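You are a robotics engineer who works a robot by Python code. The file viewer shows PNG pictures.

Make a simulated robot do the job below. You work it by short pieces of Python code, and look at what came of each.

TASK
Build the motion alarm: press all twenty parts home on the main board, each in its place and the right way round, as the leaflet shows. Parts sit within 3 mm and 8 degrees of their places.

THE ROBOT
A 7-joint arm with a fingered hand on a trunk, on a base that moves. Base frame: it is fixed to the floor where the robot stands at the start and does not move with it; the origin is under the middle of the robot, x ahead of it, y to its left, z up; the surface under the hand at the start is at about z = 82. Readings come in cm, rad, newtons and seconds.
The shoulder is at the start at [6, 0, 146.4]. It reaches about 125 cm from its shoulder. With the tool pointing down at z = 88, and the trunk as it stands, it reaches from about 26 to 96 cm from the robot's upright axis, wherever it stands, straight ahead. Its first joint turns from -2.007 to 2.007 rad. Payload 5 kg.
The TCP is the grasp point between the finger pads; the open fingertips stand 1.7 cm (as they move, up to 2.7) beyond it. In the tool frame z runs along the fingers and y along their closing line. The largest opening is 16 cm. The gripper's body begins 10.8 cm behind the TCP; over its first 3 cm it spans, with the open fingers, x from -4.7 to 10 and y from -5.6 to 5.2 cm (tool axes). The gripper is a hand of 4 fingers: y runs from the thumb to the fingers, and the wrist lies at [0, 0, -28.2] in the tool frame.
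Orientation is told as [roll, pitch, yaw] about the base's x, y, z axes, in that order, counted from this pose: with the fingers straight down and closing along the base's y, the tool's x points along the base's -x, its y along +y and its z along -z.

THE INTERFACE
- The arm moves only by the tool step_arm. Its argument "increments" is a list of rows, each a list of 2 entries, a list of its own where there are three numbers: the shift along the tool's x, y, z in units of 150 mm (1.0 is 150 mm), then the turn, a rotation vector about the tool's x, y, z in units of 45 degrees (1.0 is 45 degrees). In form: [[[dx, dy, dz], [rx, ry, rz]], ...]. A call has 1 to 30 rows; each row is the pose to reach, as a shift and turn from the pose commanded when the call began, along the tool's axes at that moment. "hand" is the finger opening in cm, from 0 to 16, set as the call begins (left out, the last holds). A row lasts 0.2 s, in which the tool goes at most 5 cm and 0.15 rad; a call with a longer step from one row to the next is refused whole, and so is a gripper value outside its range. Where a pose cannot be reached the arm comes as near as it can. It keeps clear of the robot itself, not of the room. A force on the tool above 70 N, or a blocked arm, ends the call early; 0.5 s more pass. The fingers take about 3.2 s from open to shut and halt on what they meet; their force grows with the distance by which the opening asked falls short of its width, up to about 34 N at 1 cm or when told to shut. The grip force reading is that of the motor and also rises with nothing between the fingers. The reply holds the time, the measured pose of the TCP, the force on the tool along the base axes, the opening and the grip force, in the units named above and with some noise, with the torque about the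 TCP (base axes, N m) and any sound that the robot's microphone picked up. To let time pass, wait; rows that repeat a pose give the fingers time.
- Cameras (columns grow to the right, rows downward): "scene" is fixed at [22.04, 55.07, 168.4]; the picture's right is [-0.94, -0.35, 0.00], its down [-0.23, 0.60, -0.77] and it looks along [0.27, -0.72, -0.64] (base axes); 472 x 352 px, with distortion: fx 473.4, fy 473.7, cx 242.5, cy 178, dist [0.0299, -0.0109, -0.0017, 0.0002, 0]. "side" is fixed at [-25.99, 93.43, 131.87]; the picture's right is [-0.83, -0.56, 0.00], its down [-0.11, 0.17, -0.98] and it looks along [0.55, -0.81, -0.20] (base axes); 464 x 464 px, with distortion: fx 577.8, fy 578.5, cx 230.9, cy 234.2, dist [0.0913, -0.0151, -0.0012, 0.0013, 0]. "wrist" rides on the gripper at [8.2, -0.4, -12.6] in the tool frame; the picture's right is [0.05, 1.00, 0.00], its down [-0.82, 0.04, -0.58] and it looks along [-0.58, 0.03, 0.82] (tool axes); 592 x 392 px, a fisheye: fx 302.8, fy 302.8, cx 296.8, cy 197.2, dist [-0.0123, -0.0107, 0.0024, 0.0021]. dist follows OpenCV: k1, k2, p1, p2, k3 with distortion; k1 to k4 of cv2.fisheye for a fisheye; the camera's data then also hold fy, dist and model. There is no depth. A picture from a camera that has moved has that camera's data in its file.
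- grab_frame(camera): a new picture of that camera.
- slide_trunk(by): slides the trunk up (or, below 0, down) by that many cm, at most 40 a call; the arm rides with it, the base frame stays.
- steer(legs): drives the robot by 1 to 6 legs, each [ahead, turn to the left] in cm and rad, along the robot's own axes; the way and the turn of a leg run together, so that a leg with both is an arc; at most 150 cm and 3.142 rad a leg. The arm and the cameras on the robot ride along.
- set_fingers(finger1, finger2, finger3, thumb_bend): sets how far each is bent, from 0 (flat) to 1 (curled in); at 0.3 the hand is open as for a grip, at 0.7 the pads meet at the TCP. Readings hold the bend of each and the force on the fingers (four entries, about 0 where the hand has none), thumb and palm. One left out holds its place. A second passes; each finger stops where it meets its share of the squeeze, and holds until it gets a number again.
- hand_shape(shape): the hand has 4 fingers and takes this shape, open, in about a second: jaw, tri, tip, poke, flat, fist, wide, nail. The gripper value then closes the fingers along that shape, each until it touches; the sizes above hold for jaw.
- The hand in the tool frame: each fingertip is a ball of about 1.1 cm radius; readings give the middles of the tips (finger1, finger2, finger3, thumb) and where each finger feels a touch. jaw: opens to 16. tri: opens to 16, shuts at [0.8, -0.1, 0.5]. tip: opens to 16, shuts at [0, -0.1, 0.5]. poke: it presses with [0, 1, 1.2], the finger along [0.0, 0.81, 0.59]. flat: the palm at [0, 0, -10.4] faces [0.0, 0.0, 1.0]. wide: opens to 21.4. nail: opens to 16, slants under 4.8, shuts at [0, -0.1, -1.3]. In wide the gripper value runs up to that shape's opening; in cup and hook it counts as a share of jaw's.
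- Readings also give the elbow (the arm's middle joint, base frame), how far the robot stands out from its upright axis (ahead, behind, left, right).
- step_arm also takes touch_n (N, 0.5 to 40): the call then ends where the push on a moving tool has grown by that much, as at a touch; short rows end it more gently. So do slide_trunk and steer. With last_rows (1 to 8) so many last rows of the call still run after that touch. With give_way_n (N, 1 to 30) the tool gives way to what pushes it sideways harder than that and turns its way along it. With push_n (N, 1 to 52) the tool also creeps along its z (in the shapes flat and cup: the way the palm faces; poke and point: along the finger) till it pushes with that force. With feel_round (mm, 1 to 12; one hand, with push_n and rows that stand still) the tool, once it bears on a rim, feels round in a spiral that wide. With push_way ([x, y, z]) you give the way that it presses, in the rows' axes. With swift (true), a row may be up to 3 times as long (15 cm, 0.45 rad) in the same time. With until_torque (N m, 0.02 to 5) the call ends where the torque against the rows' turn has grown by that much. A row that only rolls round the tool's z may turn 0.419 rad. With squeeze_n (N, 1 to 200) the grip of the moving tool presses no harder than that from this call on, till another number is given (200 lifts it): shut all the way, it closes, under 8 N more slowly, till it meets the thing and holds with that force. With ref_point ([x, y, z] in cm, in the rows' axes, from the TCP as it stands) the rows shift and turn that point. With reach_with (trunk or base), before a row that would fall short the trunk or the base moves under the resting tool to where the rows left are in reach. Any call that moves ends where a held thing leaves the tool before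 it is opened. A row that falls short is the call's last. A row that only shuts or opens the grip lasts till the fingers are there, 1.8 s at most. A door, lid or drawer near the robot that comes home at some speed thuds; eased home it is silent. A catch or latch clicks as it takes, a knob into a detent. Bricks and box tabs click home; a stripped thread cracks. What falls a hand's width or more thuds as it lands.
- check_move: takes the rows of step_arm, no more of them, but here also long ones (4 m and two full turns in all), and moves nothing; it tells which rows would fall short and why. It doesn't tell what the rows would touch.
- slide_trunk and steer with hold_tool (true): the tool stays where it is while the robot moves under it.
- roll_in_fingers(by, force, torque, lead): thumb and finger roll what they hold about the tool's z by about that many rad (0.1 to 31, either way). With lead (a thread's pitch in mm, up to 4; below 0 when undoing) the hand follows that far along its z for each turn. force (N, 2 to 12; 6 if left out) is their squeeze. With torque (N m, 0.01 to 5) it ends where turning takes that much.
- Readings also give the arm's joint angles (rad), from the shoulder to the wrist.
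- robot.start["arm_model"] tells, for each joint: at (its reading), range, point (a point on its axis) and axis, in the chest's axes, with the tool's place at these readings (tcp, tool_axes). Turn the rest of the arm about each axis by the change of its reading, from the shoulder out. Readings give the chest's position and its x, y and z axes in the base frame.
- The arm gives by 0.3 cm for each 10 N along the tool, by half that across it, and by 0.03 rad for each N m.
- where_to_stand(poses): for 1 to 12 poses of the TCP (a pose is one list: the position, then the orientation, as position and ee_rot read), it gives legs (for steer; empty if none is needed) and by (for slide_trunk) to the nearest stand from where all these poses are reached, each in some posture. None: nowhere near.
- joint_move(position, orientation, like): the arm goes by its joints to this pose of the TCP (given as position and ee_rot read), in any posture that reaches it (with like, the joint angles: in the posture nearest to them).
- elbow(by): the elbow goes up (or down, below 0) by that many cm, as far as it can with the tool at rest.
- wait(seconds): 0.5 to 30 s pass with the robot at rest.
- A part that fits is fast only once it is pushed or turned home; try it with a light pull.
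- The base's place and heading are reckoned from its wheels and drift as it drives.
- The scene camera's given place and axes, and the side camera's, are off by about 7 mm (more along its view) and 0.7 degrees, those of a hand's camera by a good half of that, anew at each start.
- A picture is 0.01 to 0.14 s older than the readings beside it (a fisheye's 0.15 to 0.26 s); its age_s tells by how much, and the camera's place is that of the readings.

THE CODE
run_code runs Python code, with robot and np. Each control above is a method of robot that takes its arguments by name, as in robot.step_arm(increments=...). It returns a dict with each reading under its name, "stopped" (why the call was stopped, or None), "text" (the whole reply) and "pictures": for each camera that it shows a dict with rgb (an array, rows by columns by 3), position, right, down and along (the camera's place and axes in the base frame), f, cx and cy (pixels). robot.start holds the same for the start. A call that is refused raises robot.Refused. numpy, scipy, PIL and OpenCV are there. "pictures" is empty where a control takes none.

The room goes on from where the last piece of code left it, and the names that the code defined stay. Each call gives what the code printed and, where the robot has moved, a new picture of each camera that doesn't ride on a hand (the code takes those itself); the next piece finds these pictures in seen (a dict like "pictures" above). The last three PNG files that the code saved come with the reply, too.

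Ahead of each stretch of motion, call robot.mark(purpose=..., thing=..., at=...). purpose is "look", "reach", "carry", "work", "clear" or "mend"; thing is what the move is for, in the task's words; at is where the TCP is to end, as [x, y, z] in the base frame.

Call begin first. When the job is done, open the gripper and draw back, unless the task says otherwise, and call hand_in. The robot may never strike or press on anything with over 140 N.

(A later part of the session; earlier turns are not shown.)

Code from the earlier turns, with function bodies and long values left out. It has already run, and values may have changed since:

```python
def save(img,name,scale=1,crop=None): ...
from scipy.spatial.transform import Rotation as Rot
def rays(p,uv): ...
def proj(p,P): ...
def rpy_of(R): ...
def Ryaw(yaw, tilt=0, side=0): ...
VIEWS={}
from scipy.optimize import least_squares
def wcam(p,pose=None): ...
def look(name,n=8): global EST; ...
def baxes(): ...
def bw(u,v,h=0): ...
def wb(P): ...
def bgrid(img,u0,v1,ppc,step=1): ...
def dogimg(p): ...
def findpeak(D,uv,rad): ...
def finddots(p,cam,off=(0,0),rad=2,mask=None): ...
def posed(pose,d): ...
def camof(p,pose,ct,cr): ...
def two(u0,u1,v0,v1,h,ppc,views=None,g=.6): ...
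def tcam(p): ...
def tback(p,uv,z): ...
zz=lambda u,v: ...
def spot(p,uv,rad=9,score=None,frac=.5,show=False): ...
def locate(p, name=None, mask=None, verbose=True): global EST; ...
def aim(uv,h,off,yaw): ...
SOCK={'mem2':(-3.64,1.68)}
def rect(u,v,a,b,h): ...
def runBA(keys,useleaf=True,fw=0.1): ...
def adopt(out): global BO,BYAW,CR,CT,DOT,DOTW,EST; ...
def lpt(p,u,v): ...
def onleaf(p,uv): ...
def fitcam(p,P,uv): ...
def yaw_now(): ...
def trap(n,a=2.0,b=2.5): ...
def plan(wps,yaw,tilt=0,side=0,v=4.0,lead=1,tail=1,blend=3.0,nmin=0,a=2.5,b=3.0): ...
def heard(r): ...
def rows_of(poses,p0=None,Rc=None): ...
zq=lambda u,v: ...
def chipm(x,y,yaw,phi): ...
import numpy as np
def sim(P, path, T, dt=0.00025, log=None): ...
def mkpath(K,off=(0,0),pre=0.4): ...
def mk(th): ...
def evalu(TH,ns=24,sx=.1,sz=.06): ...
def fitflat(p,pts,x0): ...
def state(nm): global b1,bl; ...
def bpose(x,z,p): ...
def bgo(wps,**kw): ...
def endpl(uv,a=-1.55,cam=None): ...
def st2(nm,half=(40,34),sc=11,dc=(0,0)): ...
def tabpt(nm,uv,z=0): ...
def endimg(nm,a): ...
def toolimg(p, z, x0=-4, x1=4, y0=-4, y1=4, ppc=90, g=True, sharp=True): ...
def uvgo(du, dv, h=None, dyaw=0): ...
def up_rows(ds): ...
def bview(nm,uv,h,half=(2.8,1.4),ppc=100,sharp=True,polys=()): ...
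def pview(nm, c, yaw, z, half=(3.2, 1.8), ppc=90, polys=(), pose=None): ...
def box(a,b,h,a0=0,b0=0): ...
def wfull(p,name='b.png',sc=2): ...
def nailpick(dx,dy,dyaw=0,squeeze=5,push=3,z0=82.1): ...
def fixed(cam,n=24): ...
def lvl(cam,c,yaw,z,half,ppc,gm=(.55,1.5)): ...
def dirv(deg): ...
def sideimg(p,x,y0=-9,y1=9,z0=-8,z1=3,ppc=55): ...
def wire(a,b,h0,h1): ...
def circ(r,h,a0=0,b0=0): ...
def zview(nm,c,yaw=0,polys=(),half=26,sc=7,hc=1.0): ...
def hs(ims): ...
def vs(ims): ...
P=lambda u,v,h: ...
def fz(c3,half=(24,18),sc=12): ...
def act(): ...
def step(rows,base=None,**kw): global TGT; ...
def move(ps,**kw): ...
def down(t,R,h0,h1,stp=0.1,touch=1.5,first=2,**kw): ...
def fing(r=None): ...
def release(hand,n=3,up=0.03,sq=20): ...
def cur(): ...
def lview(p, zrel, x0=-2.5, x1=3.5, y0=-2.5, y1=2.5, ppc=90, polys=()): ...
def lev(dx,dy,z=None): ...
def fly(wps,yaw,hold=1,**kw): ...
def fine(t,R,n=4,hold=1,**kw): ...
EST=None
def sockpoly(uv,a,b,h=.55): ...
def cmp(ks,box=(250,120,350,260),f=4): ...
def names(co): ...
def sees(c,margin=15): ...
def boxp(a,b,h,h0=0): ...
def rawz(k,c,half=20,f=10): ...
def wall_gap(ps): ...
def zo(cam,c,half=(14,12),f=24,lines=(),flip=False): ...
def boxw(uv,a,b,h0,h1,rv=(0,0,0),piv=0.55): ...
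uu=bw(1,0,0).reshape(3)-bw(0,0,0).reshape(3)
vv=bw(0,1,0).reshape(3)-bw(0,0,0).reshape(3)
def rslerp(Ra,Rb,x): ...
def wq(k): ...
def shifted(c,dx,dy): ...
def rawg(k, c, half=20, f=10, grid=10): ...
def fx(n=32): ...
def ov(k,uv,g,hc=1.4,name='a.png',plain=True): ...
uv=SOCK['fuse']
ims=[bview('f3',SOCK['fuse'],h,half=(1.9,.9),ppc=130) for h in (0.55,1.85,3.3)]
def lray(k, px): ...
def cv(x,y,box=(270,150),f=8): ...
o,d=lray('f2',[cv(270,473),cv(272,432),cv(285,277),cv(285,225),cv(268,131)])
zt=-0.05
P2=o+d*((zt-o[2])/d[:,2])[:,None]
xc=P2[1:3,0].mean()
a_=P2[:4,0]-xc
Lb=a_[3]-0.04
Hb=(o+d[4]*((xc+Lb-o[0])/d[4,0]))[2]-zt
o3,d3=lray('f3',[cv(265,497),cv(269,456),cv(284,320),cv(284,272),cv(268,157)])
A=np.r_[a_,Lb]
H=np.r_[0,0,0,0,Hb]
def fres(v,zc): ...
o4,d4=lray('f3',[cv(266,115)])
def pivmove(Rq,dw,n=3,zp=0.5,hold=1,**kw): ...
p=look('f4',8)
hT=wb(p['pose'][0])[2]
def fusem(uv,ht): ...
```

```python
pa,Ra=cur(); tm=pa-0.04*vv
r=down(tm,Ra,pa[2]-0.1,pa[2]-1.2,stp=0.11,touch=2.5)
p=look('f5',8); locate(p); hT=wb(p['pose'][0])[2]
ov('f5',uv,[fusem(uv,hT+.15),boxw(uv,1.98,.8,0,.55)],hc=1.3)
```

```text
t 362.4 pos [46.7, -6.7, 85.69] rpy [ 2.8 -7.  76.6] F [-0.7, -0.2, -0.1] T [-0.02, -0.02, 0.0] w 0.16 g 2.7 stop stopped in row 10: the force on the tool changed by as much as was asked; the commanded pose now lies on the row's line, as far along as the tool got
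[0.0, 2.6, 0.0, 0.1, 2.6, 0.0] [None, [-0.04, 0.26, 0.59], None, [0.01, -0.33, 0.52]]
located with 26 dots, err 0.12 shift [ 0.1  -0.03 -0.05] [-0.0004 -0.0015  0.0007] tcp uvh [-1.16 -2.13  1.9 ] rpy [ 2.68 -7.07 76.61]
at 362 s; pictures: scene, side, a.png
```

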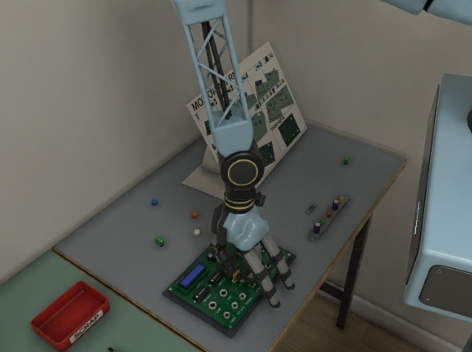

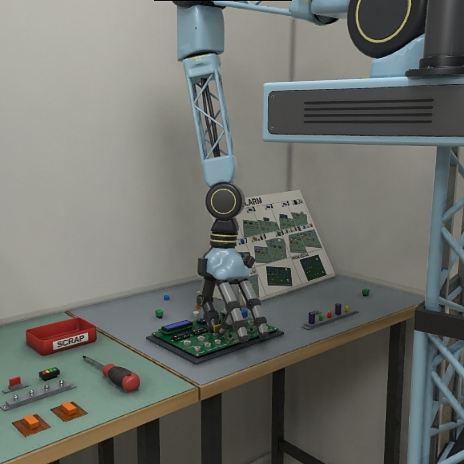

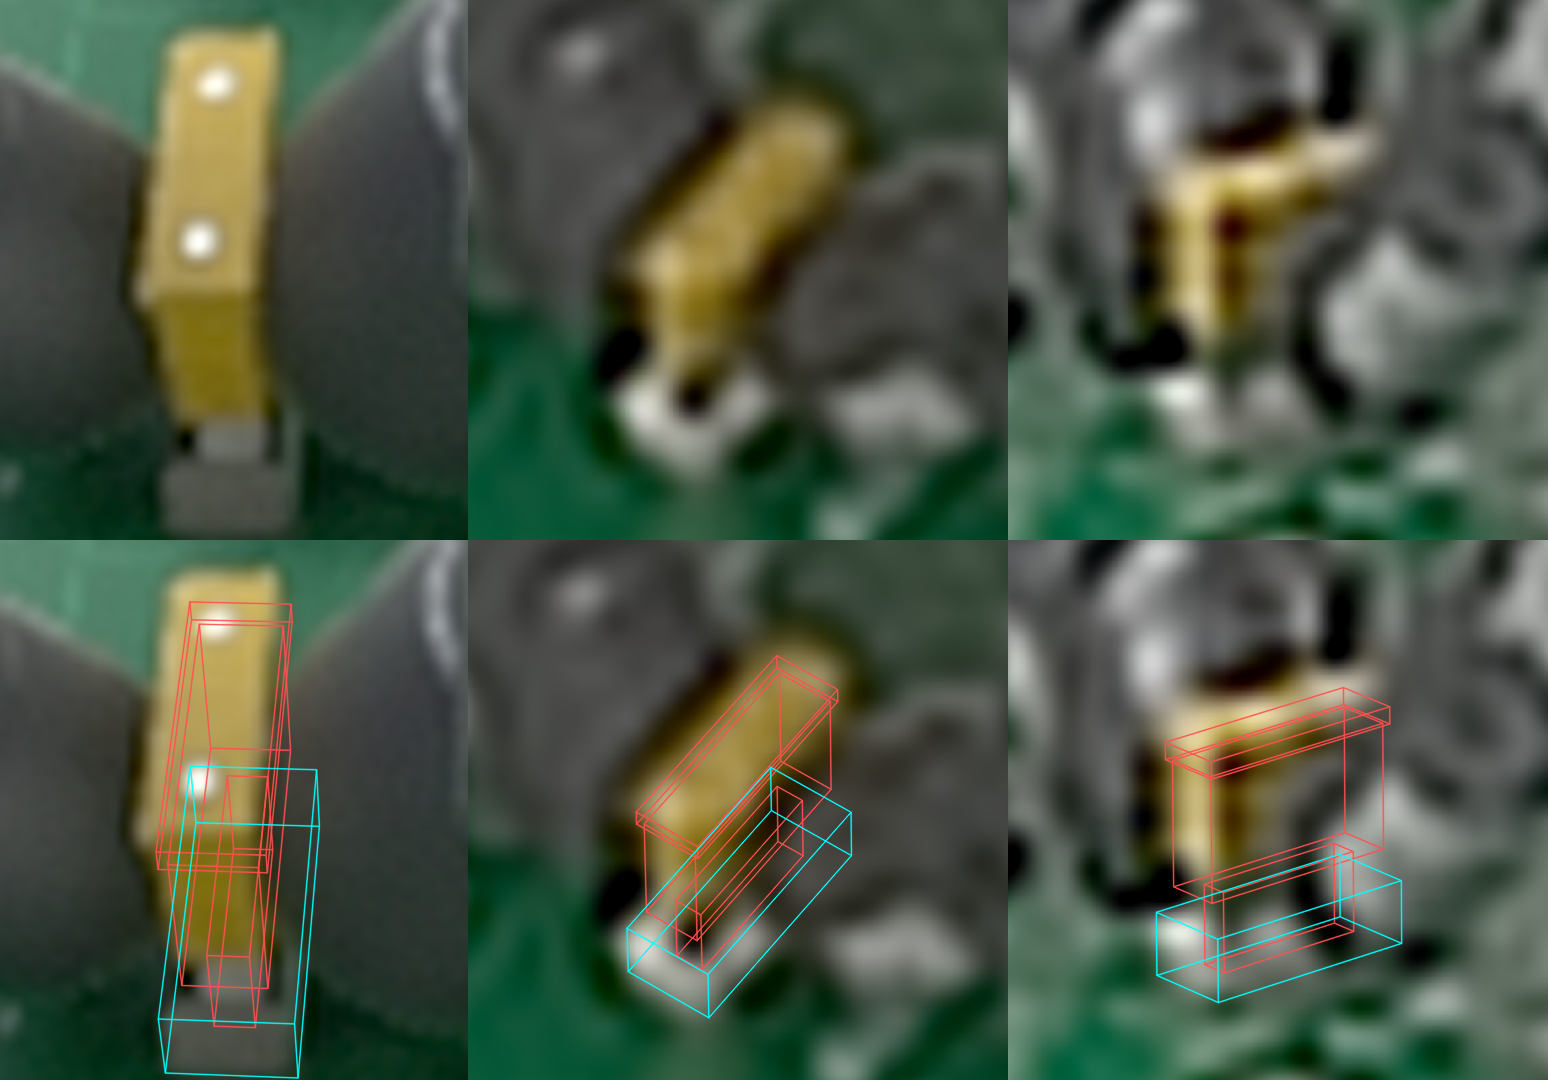

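```python
save(cmp(['f2','f3','f4','f5'],box=(275,145,325,220),f=8),'b.png')
```

```text
at 362 s; pictures: b.png
```

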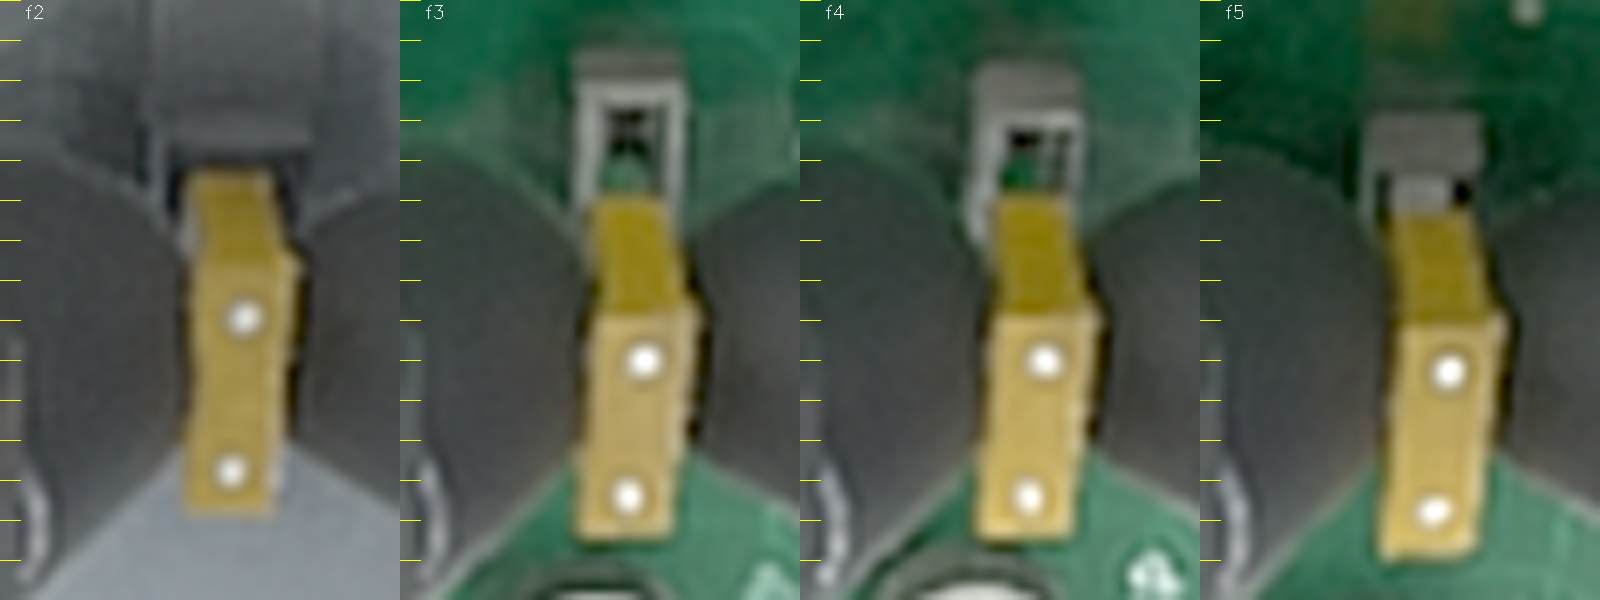

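```python
pa,Ra=cur()
r=move([(pa+0.06*vv,Ra)]*4,hand=0.75,squeeze_n=20); fing()
p=look('f6',8); locate(p); hT=wb(p['pose'][0])[2]
ov('f6',uv,[fusem(uv,1.85),boxw(uv,1.98,.8,0,.55)],hc=1.3)
```

```text
t 364.1 pos [46.73, -6.84, 85.76] rpy [ 2.8 -7.  76.6] F [0.4, 1.1, 0.0] T [0.03, -0.02, 0.02] w 0.61 g 0.0 stop None
[[3.04, 12.42, -1.46], [0.0, 1.43, 0.76], [-2.96, 12.37, -1.49], [-0.03, -1.54, 0.4]] [0.0, 0.1, 0.0, 0.0, 0.1, 0.0] None
located with 28 dots, err 0.12 shift [ 0.09  0.01 -0.1 ] [-0.001   0.0007  0.0012] tcp uvh [-1.09 -2.06  1.99] rpy [ 2.76 -7.02 76.62]
at 364 s; pictures: scene, side, a.png
```

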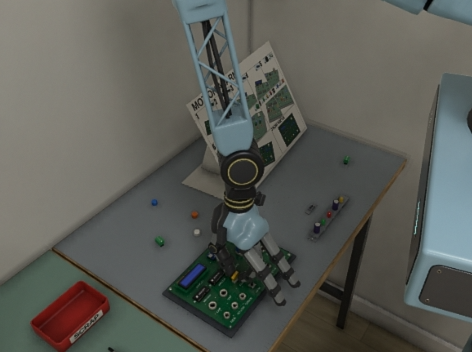

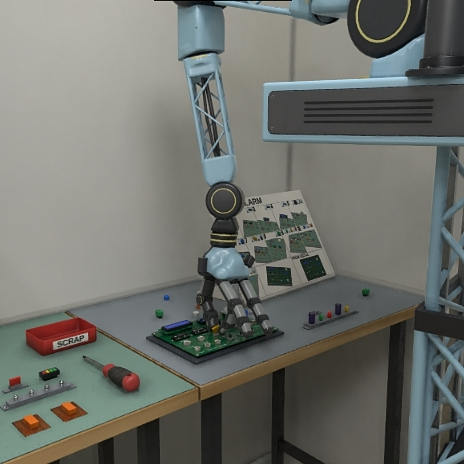

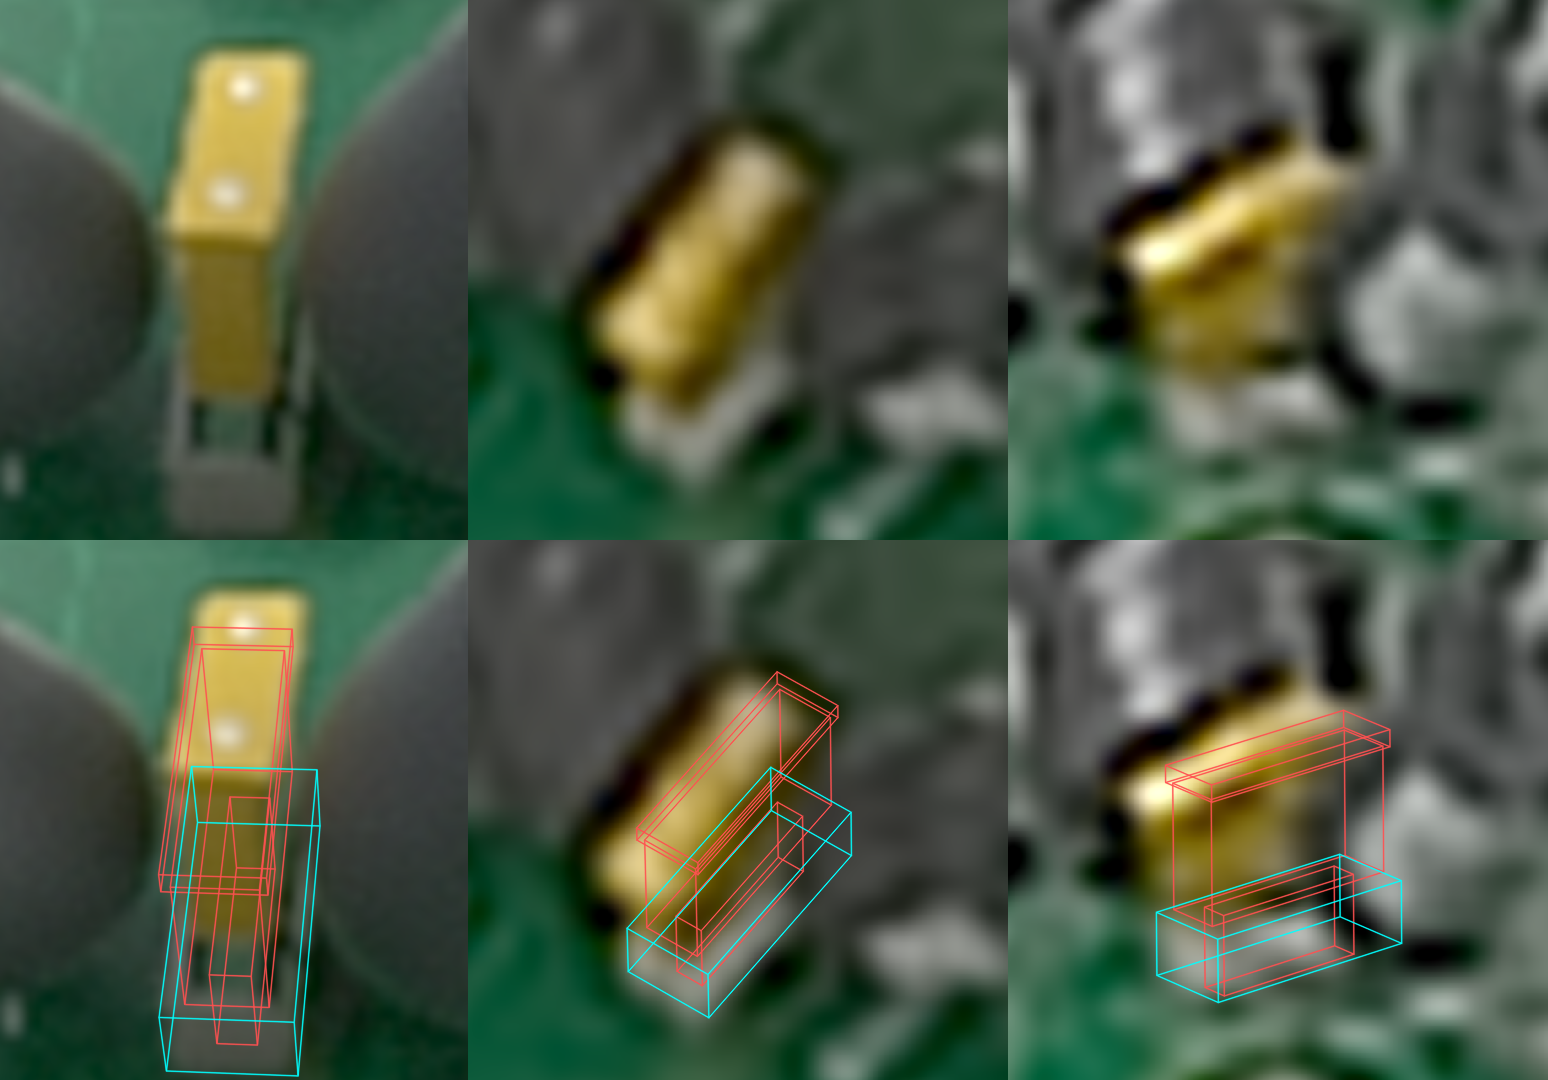

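```python
pa,Ra=cur()
robot.mark(purpose="mend", thing="fuse", at=[float(x) for x in pa-0.2*uu])
r=move([(pa+[0,0,0.2]-0.15*uu*x,Ra) for x in (0.6,1,1,1)],hand=0.0,squeeze_n=2.7) if False else None
r=move([(pa+[0,0,0.2]-0.1*uu,Ra)]*2); 
r=step([[[0,0,0],[0,0,0]]]*4,hand=0.0,squeeze_n=2.7); fing()
pa,Ra=cur()
r=move([(pa-x*uu,Ra) for x in (0.08,0.16,0.2,0.2)]); fing()
p=look('f7',8); locate(p); hT=wb(p['pose'][0])[2]
ov('f7',uv,[fusem(uv,1.85),boxw(uv,1.98,.8,0,.55)],hc=1.3)
```

```text
t 364.6 pos [46.78, -6.67, 86.04] rpy [ 2.8 -6.9 76.6] F [-0.3, 0.3, -0.6] T [0.0, 0.0, -0.02] w 0.61 g 0.0 stop None
[[3.0, 11.78, -0.88], [-0.01, 1.12, 0.67], [-3.03, 11.24, -0.54], [-0.04, -1.4, 0.5]] [0.0, 3.3, 0.1, 0.1, 3.2, 0.1] [None, [0.01, 0.3, 0.54], None, [-0.08, -0.35, 0.37]]
t 367.3 pos [46.59, -6.61, 86.1] rpy [ 2.8 -6.9 76.6] F [-0.9, -1.0, 1.6] T [-0.01, 0.03, -0.01] w 0.0 g 2.8 stop None
[[3.0, 11.78, -0.88], [-0.01, 1.12, 0.67], [-3.01, 11.19, -0.39], [0.01, -1.36, 0.43]] [0.0, 3.6, 0.0, 0.0, 3.2, 0.1] [None, [0.01, 0.32, 0.59], None, [-0.13, -0.3, 0.44]]
located with 27 dots, err 0.11 shift [ 0.26  0.01 -0.14] [ 0.0011  0.0004 -0.0005] tcp uvh [-1.33 -2.07  2.19] rpy [ 2.79 -7.01 76.61]
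at 367 s; pictures: scene, side, a.png
```

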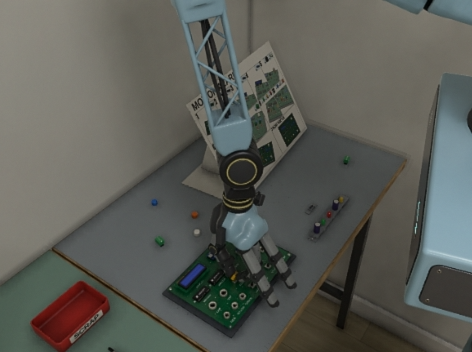

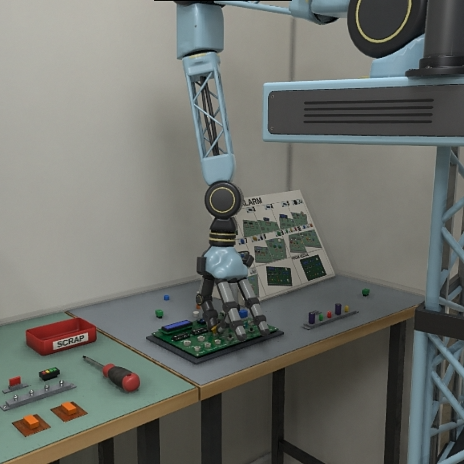

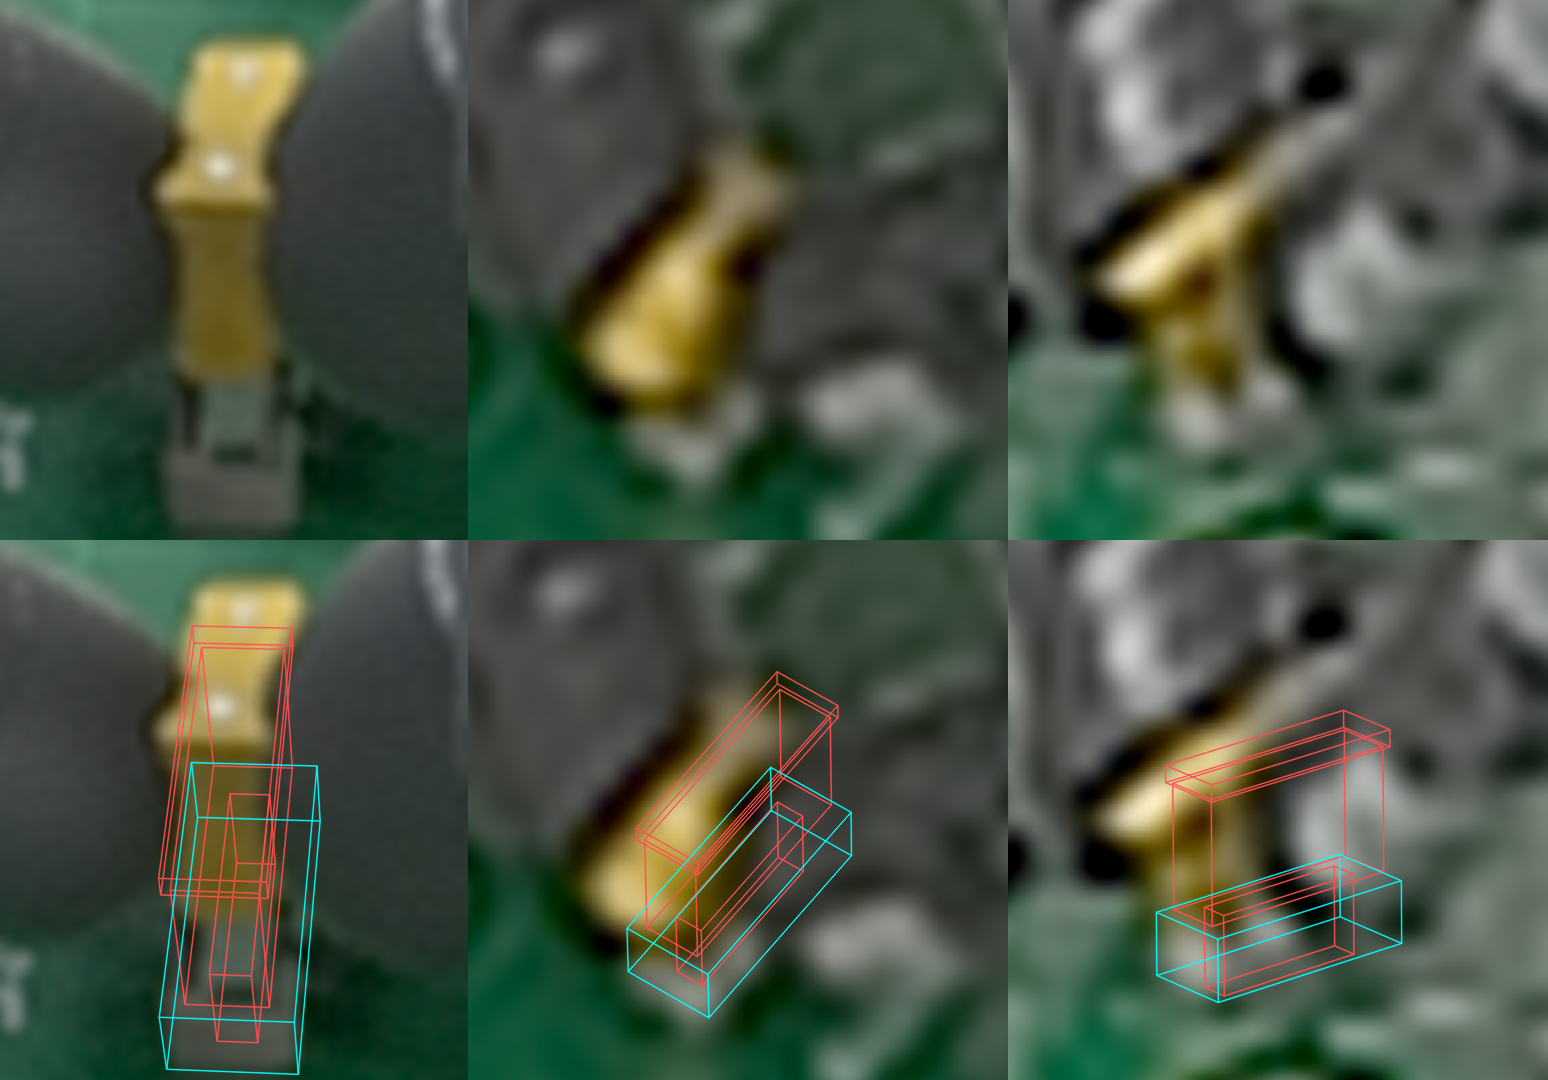

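```python
def zpx(k,c,xy,half=(26,30),f=9):
    c0=proj(wq(k),np.array([c],float).reshape(1,3))[0]
    return np.array([[(2*half[0]*f-1-x)/f-half[0]+c0[0],(2*half[1]*f-1-y)/f-half[1]+c0[1]] for x,y in xy])
def fpose(k,uv,hc,xy,A,H,hts,corners):
    cam=wq(k); d=rays(cam,zpx(k,bw(uv[0],uv[1],hc),xy)); o=wb(cam['position'])-[uv[0],uv[1],0]; d=np.c_[d@uu,d@vv,d[:,2]]
    pt=lambda x,h,th,A,H:(x+A*np.cos(th)+H*np.sin(th),h+A*np.sin(th)-H*np.cos(th))
    for ht in hts:
        def f_(v):
            X,Zz=pt(v[0],ht,v[1],A,H); return (X-o[0])*d[:,2]-(Zz-o[2])*d[:,0]
        s=least_squares(f_,[0,0]); print('top h',ht,'u %.2f lean %.1f'%(s.x[0],np.degrees(s.x[1])),'res',s.fun.round(2),[tuple(np.round(pt(s.x[0],ht,s.x[1],*c),2).tolist()) for c in corners])
        X,Zz=pt(s.x[0],ht,s.x[1],A,H)
    print('v of the features',(o[1]+d[:,1]*(Zz-o[2])/d[:,2]).round(2))
A=np.array([-.95,-.6,.6,.95,.92,.75]); H=np.array([0,0,0,0,1.25,1.8]); cs=[(.75,1.8),(-.75,1.8),(-.75,1.25),(-.92,1.25)]
fpose('f7',uv,1.3,[(252,42),(245,72),(220,167),(215,203),(228,382),(235,447)],A,H,(1.9,2.0,2.1,2.2),cs)
fpose('f6',uv,1.3,[(252,52),(243,88),(227,193),(222,236),(230,400),(232,458)],A,H,(1.9,2.0,2.1,2.2),cs)
fpose('f5',uv,1.3,[(222,32),(215,83),(199,241),(197,293),(222,420),(232,460)],A,H,(2.2,2.3,2.4),cs)
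fpose('f4',uv,1.6,[(240,17),(233,63),(216,215),(215,267),(232,402),(235,440)],A,H,(2.75,2.85,2.95),cs)
```

```text
top h 1.9 u -0.65 lean 18.4 res [-0.02  0.   -0.02  0.01 -0.01  0.03] [(0.63, 0.43), (-0.79, -0.04), (-0.96, 0.48), (-1.13, 0.42)]
top h 2.0 u -0.56 lean 18.5 res [-0.01  0.01 -0.01  0.01 -0.01  0.02] [(0.72, 0.53), (-0.7, 0.05), (-0.88, 0.58), (-1.04, 0.52)]
top h 2.1 u -0.48 lean 18.7 res [-0.01  0.02 -0.01  0.01 -0.02  0.01] [(0.81, 0.63), (-0.61, 0.15), (-0.79, 0.68), (-0.95, 0.62)]
top h 2.2 u -0.39 lean 18.8 res [ 0.    0.02 -0.01  0.02 -0.03 -0.01] [(0.9, 0.74), (-0.52, 0.25), (-0.7, 0.77), (-0.86, 0.72)]
v of the features [0.04 0.03 0.01 0.02 0.05 0.06]
top h 1.9 u -0.49 lean 13.3 res [-0.01  0.02 -0.02  0.02 -0.02  0.01] [(0.65, 0.32), (-0.81, -0.02), (-0.93, 0.51), (-1.1, 0.47)]
top h 2.0 u -0.41 lean 13.4 res [-0.    0.03 -0.02  0.02 -0.03 -0.  ] [(0.74, 0.42), (-0.72, 0.08), (-0.85, 0.61), (-1.01, 0.57)]
top h 2.1 u -0.32 lean 13.5 res [ 0.    0.04 -0.01  0.02 -0.04 -0.01] [(0.83, 0.53), (-0.63, 0.17), (-0.76, 0.71), (-0.92, 0.67)]
top h 2.2 u -0.23 lean 13.6 res [ 0.01  0.04 -0.01  0.03 -0.04 -0.03] [(0.92, 0.63), (-0.54, 0.27), (-0.67, 0.81), (-0.83, 0.77)]
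v of the features [0.05 0.04 0.06 0.07 0.06 0.03]
top h 2.2 u -0.04 lean -1.4 res [-0.04  0.01 -0.    0.01 -0.02  0.03] [(0.67, 0.38), (-0.83, 0.42), (-0.82, 0.97), (-0.99, 0.97)]
top h 2.3 u 0.05 lean -1.5 res [-0.02  0.02 -0.    0.01 -0.03  0.02] [(0.75, 0.48), (-0.75, 0.52), (-0.73, 1.07), (-0.9, 1.07)]
top h 2.4 u 0.14 lean -1.5 res [-0.01  0.03 -0.    0.01 -0.03  0.02] [(0.84, 0.58), (-0.66, 0.62), (-0.65, 1.17), (-0.82, 1.17)]
v of the features [-0.07 -0.08 -0.06 -0.04  0.01  0.03]
top h 2.75 u -0.01 lean 1.2 res [-0.03 -0.01 -0.01  0.01  0.    0.03] [(0.77, 0.97), (-0.73, 0.93), (-0.74, 1.48), (-0.91, 1.48)]
top h 2.85 u 0.07 lean 1.2 res [-0.02  0.   -0.01  0.01 -0.    0.02] [(0.86, 1.07), (-0.64, 1.03), (-0.65, 1.58), (-0.82, 1.58)]
top h 2.95 u 0.15 lean 1.1 res [-0.01  0.01 -0.01  0.01 -0.01  0.01] [(0.94, 1.17), (-0.56, 1.14), (-0.57, 1.69), (-0.74, 1.68)]
v of the features [0.05 0.04 0.05 0.08 0.1  0.07]
at 367 s; pictures: none, as the robot has not moved
```

```python
def arc(pw,deg,dw,n=3,hold=1,axis=None,**kw):
    # turn the hand about a level axis through world point pw (deg>0: top goes to +u), plus a shift
    pa,Ra=cur(); ax=vv if axis is None else axis; ps=[]
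    for x in list(np.arange(1,n+1)/n)+[1]*hold:
        Q=Rot.from_rotvec(ax*np.radians(deg)*x).as_matrix(); ps.append((pw+Q@(pa-pw)+x*np.array(dw),Q@Ra))
    return move(ps,**kw)
dloc=lambda: cur()[0]-EST[0]     # reading minus located position
print(Rot.from_rotvec(vv*0.1).apply([0,0,1])@uu, dloc())
pw=bw(uv[0]+0.72,uv[1],0.53).reshape(3)+dloc()
r=arc(pw,13,-0.05*uu+[0,0,-0.05],n=4); fing()
p=look('f8',8); locate(p); hT=wb(p['pose'][0])[2]
ov('f8',uv,[fusem(uv,2.2),boxw(uv,1.98,.8,0,.55)],hc=1.3)
```

```text
0.09983341664682789 [-0.00562682  0.02418736  0.02509356]
t 368.8 pos [46.72, -6.94, 85.96] rpy [  2.8 -20.   76.7] F [0.0, 0.3, -0.4] T [0.02, 0.02, 0.01] w 0.0 g 2.6 stop None
[[3.0, 11.78, -0.88], [-0.01, 1.12, 0.67], [-3.01, 11.19, -0.39], [0.03, -1.43, 0.62]] [0.1, 3.3, 0.1, 0.0, 3.3, 0.0] [None, [0.01, 0.34, 0.52], None, [-0.11, -0.26, 0.44]]
located with 23 dots, err 0.15 shift [0.1  0.16 0.06] [-0.0006 -0.0011  0.0006] tcp uvh [-1.14 -2.12  2.33] rpy [  2.65 -19.95  76.68]
at 369 s; pictures: scene, side, a.png
```

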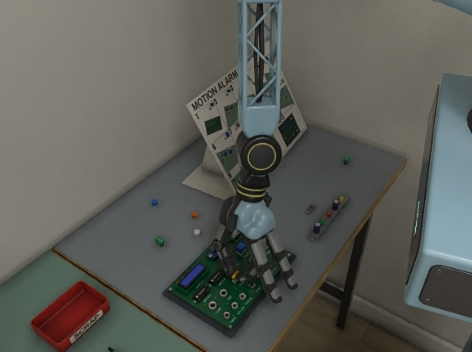

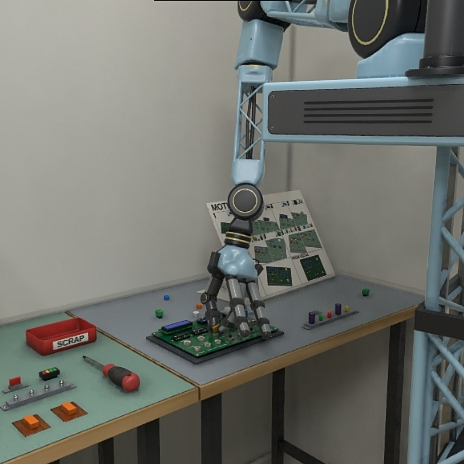

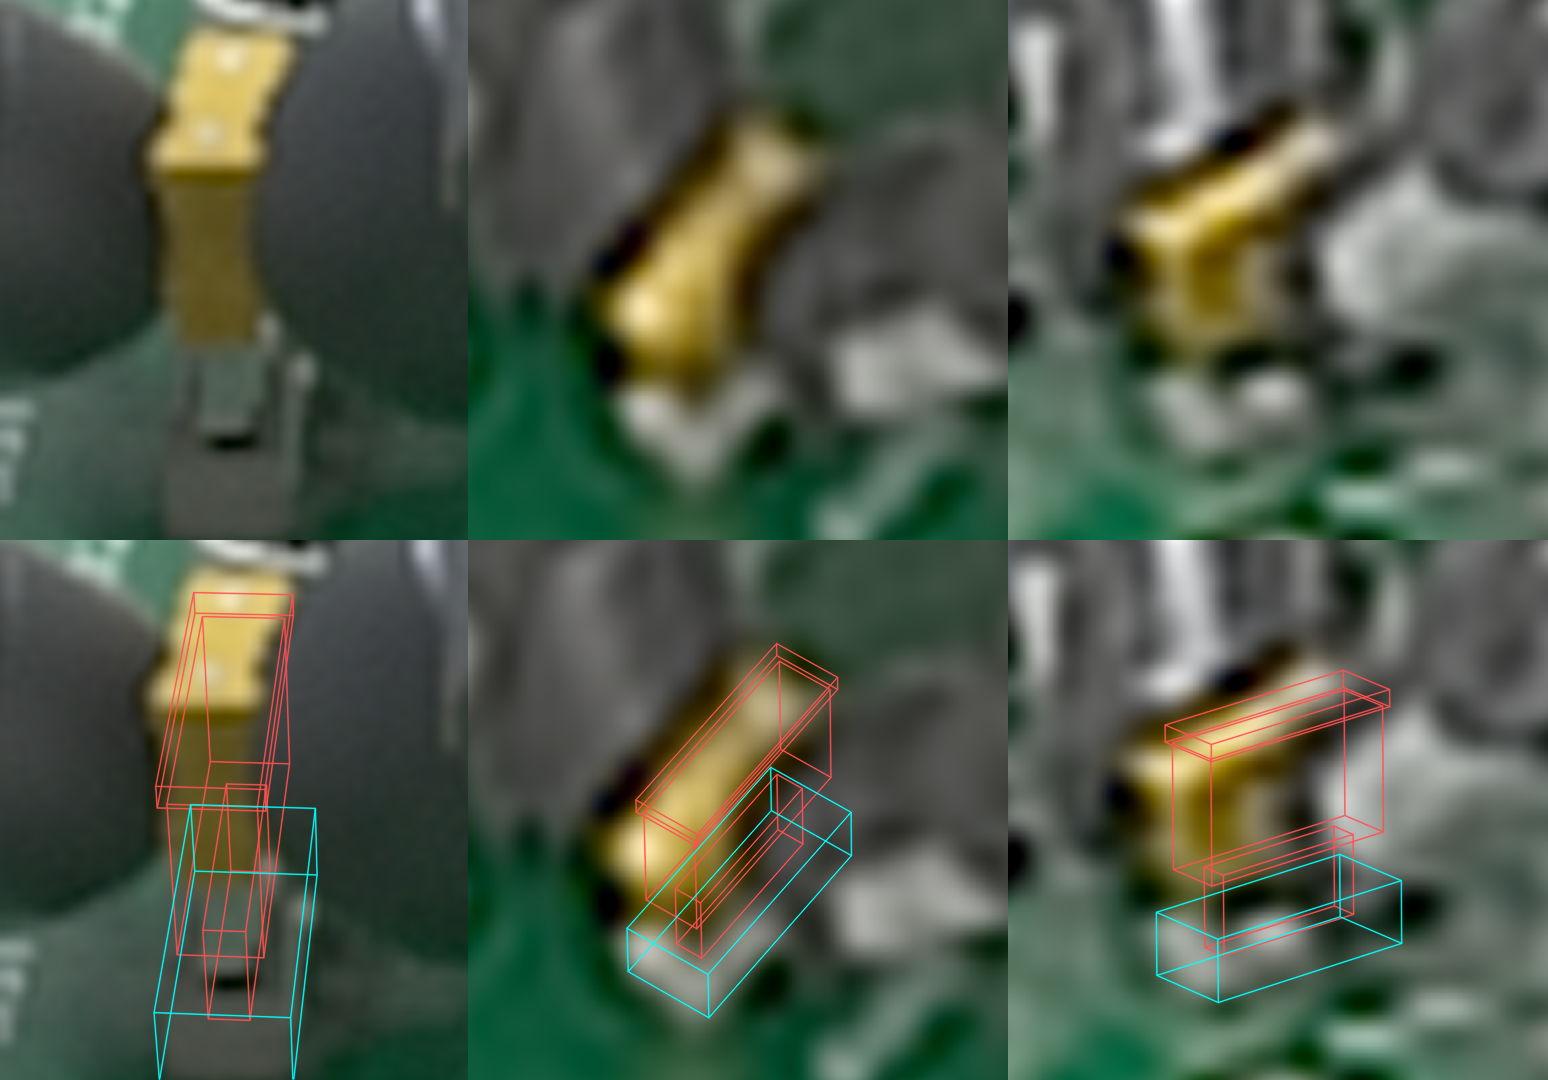

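```python
fpose('f8',uv,1.3,[(240,32),(230,58),(207,133),(205,168),(215,344),(230,433)],A,H,(2.0,2.1,2.2,2.3),cs)
sc,sd=fx()
def fusel(uv,ut,ht,lean):
    th=np.radians(lean); out=[]
    for a,b,h0,h1 in ((1.9,.6,0,.15),(1.84,.5,.15,1.25),(1.5,.33,1.25,1.8)):
        out+=[np.array([bw(uv[0]+ut+x*np.cos(th)+hh*np.sin(th),uv[1]+y,ht+x*np.sin(th)-hh*np.cos(th)).reshape(3) for x,hh in ((-a/2,h0),(a/2,h0),(a/2,h1),(-a/2,h1),(-a/2,h0))]) for y in (-b/2,b/2)]
    return out
ov('f8',uv,[fusel(uv,-0.42,2.15,13),boxw(uv,1.98,.8,0,.55)],hc=1.3,plain=False)
```

```text
top h 2.0 u -0.78 lean 10.8 res [-0.03 -0.   -0.03  0.02 -0.05  0.08] [(0.3, 0.37), (-1.18, 0.09), (-1.28, 0.63), (-1.45, 0.6)]
top h 2.1 u -0.65 lean 11.0 res [-0.02  0.01 -0.02  0.03 -0.06  0.07] [(0.43, 0.48), (-1.04, 0.19), (-1.14, 0.73), (-1.31, 0.7)]
top h 2.2 u -0.51 lean 11.2 res [-0.02  0.01 -0.02  0.04 -0.07  0.05] [(0.57, 0.58), (-0.9, 0.29), (-1.0, 0.83), (-1.17, 0.79)]
top h 2.3 u -0.38 lean 11.4 res [-0.01  0.02 -0.01  0.04 -0.08  0.04] [(0.71, 0.68), (-0.76, 0.39), (-0.87, 0.93), (-1.03, 0.89)]
v of the features [-0.05 -0.07 -0.09 -0.05 -0.04  0.03]
at 369 s; pictures: a.png
```

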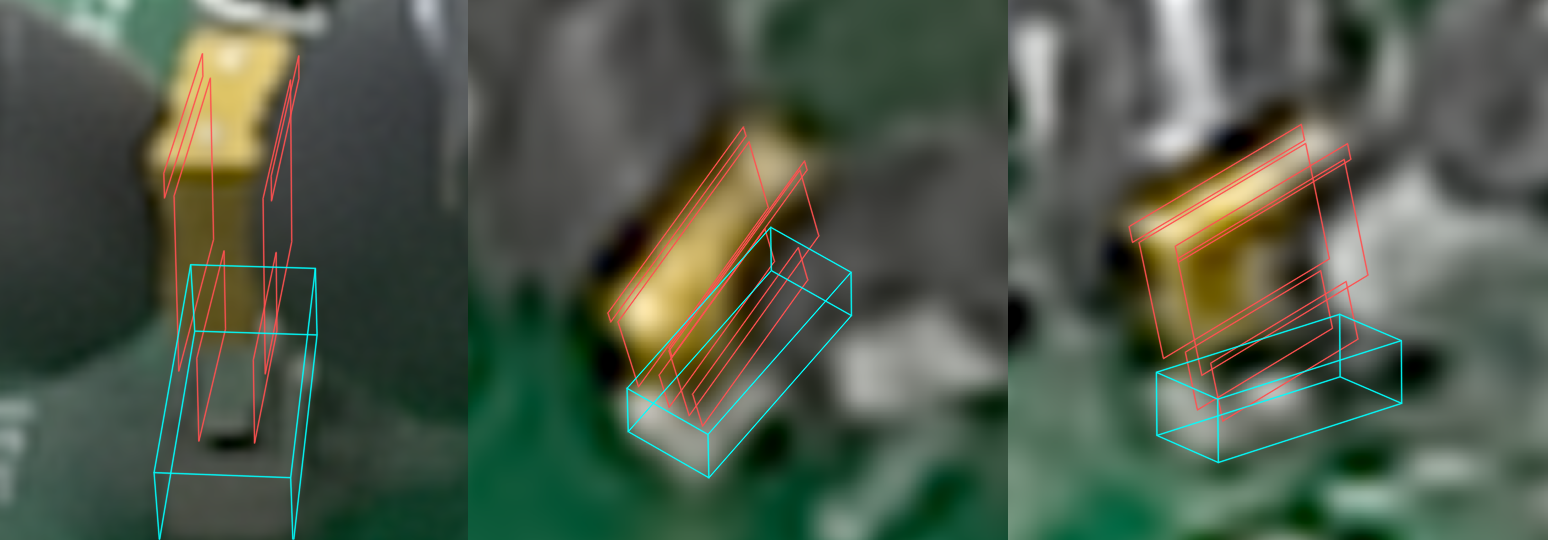

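```python
pw=bw(uv[0]-0.76,uv[1],0.3).reshape(3)+dloc()
r=arc(pw,9,-0.02*uu+0.05*vv,n=3,hold=0); fing()
pa,Ra=cur()
r=down(pa,Ra,pa[2]-0.06,pa[2]-0.6,stp=0.08,touch=2.5,first=1)
p=look('f9',8); locate(p); hT=wb(p['pose'][0])[2]
ov('f9',uv,[fusel(uv,0,1.9,0),boxw(uv,1.98,.8,0,.55)],hc=1.3)
```

```text
t 370.7 pos [46.55, -7.08, 85.85] rpy [  2.5 -29.2  76.8] F [0.7, 0.5, -0.4] T [-0.02, 0.01, 0.01] w 0.0 g 2.8 stop None
[[3.0, 11.78, -0.88], [-0.02, 0.79, 0.56], [-2.96, 11.12, -0.46], [0.01, -1.12, 0.38]] [0.0, 1.6, 0.1, 0.0, 1.6, 0.1] [None, [0.06, 0.24, 0.48], None, [0.01, -0.33, 0.31]]
t 372.2 pos [46.66, -7.07, 85.7] rpy [  2.4 -29.3  76.9] F [0.7, 0.5, 1.5] T [0.06, 0.0, 0.03] w 0.0 g 2.9 stop stopped in row 5: the force on the tool changed by as much as was asked; the commanded pose now lies on the row's line, as far along as the tool got
[0.1, 2.1, 0.0, 0.1, 2.6, 0.0] [None, [-0.08, 0.28, 0.45], None, [0.19, -0.59, 0.91]]
located with 19 dots, err 0.16 shift [0.11 0.12 0.02] [-0.0005 -0.0009  0.    ] tcp uvh [-0.9  -2.07  1.92] rpy [  2.36 -29.15  76.9 ]
at 372 s; pictures: scene, side, a.png
```

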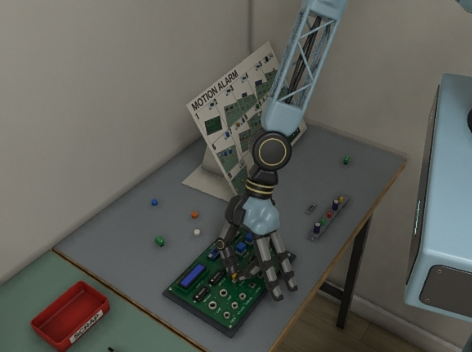

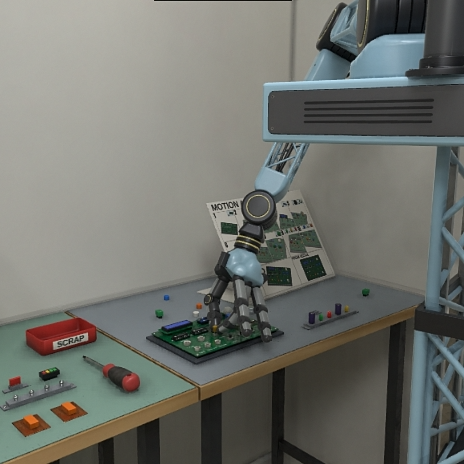

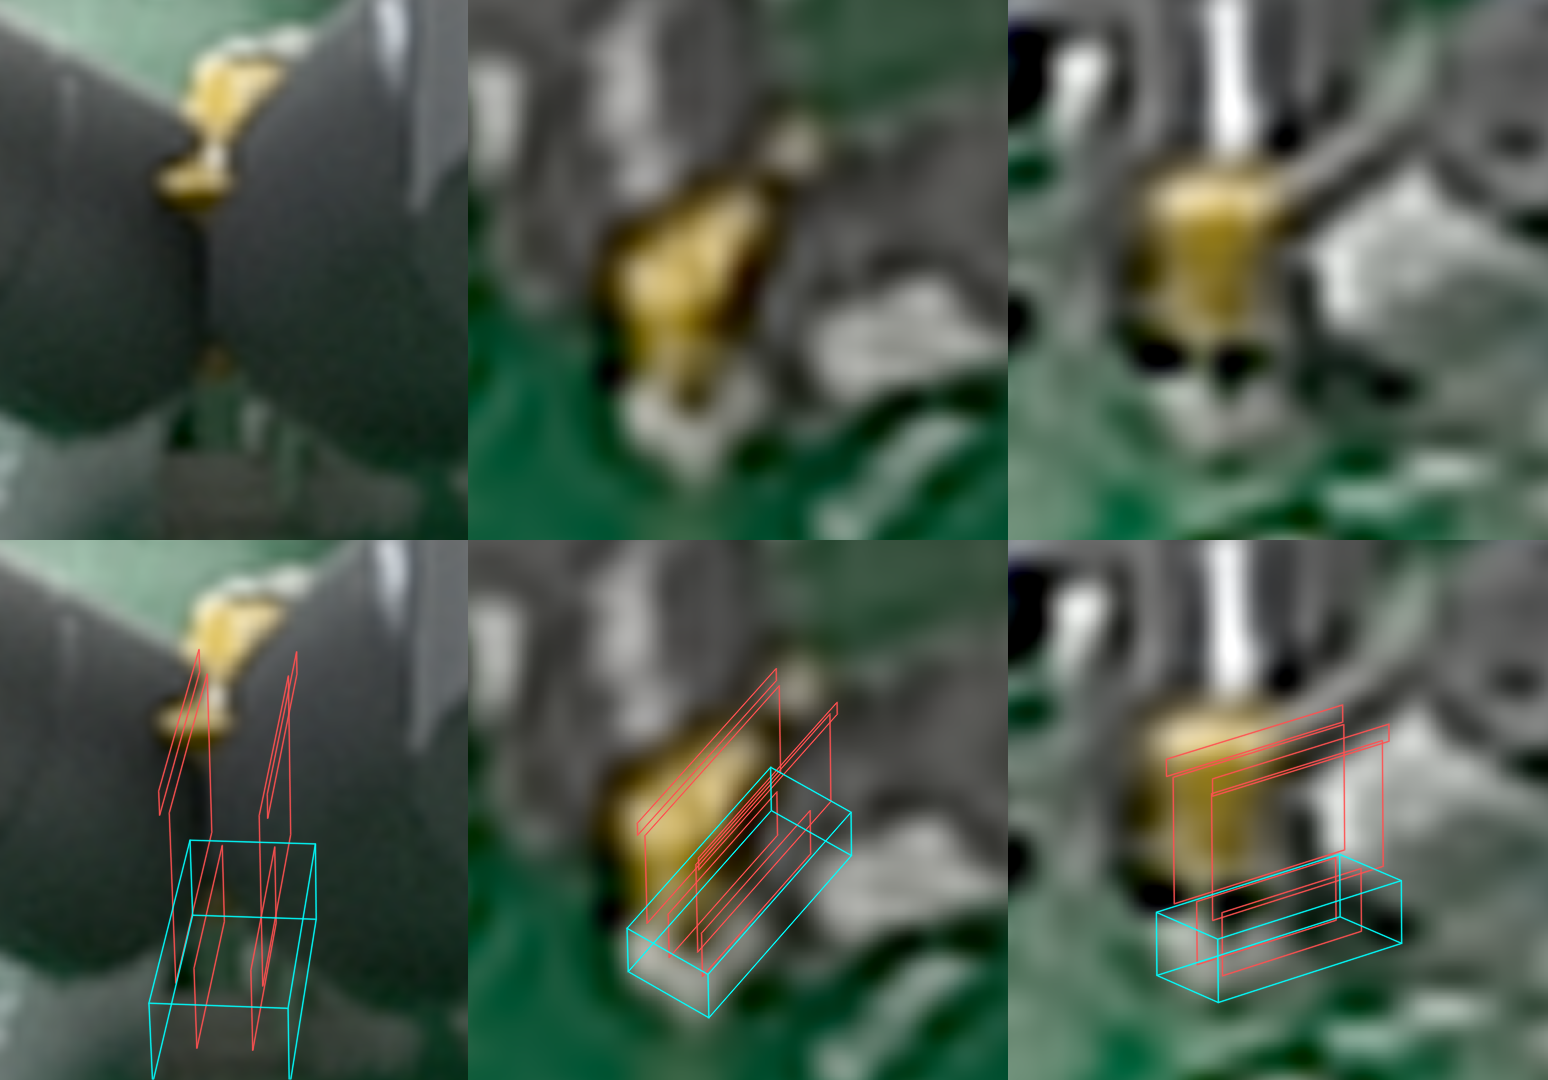

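```python
pa,Ra=cur()
r=move([(pa+[0,0,0.05],Ra)]*4,hand=0.8,squeeze_n=20); fing()
p=look('f10',8); locate(p); hT=wb(p['pose'][0])[2]
ov('f10',uv,[fusel(uv,0,1.9,0),boxw(uv,1.98,.8,0,.55)],hc=1.3)
```

```text
t 375.0 pos [46.65, -7.17, 85.75] rpy [  2.3 -29.1  76.8] F [-0.1, 0.5, -0.5] T [0.02, -0.04, 0.0] w 0.9 g 0.2 stop None
[[2.98, 12.56, -1.46], [-0.02, 1.41, 0.58], [-3.05, 12.39, -1.44], [-0.01, -1.66, 0.37]] [0.1, 0.1, 0.0, 0.1, 0.1, 0.1] None
located with 19 dots, err 0.15 shift [ 0.14  0.16 -0.  ] [ 0.0015 -0.001   0.0006] tcp uvh [-0.86 -2.02  2.01] rpy [  2.33 -29.29  76.86]
at 375 s; pictures: scene, side, a.png
```

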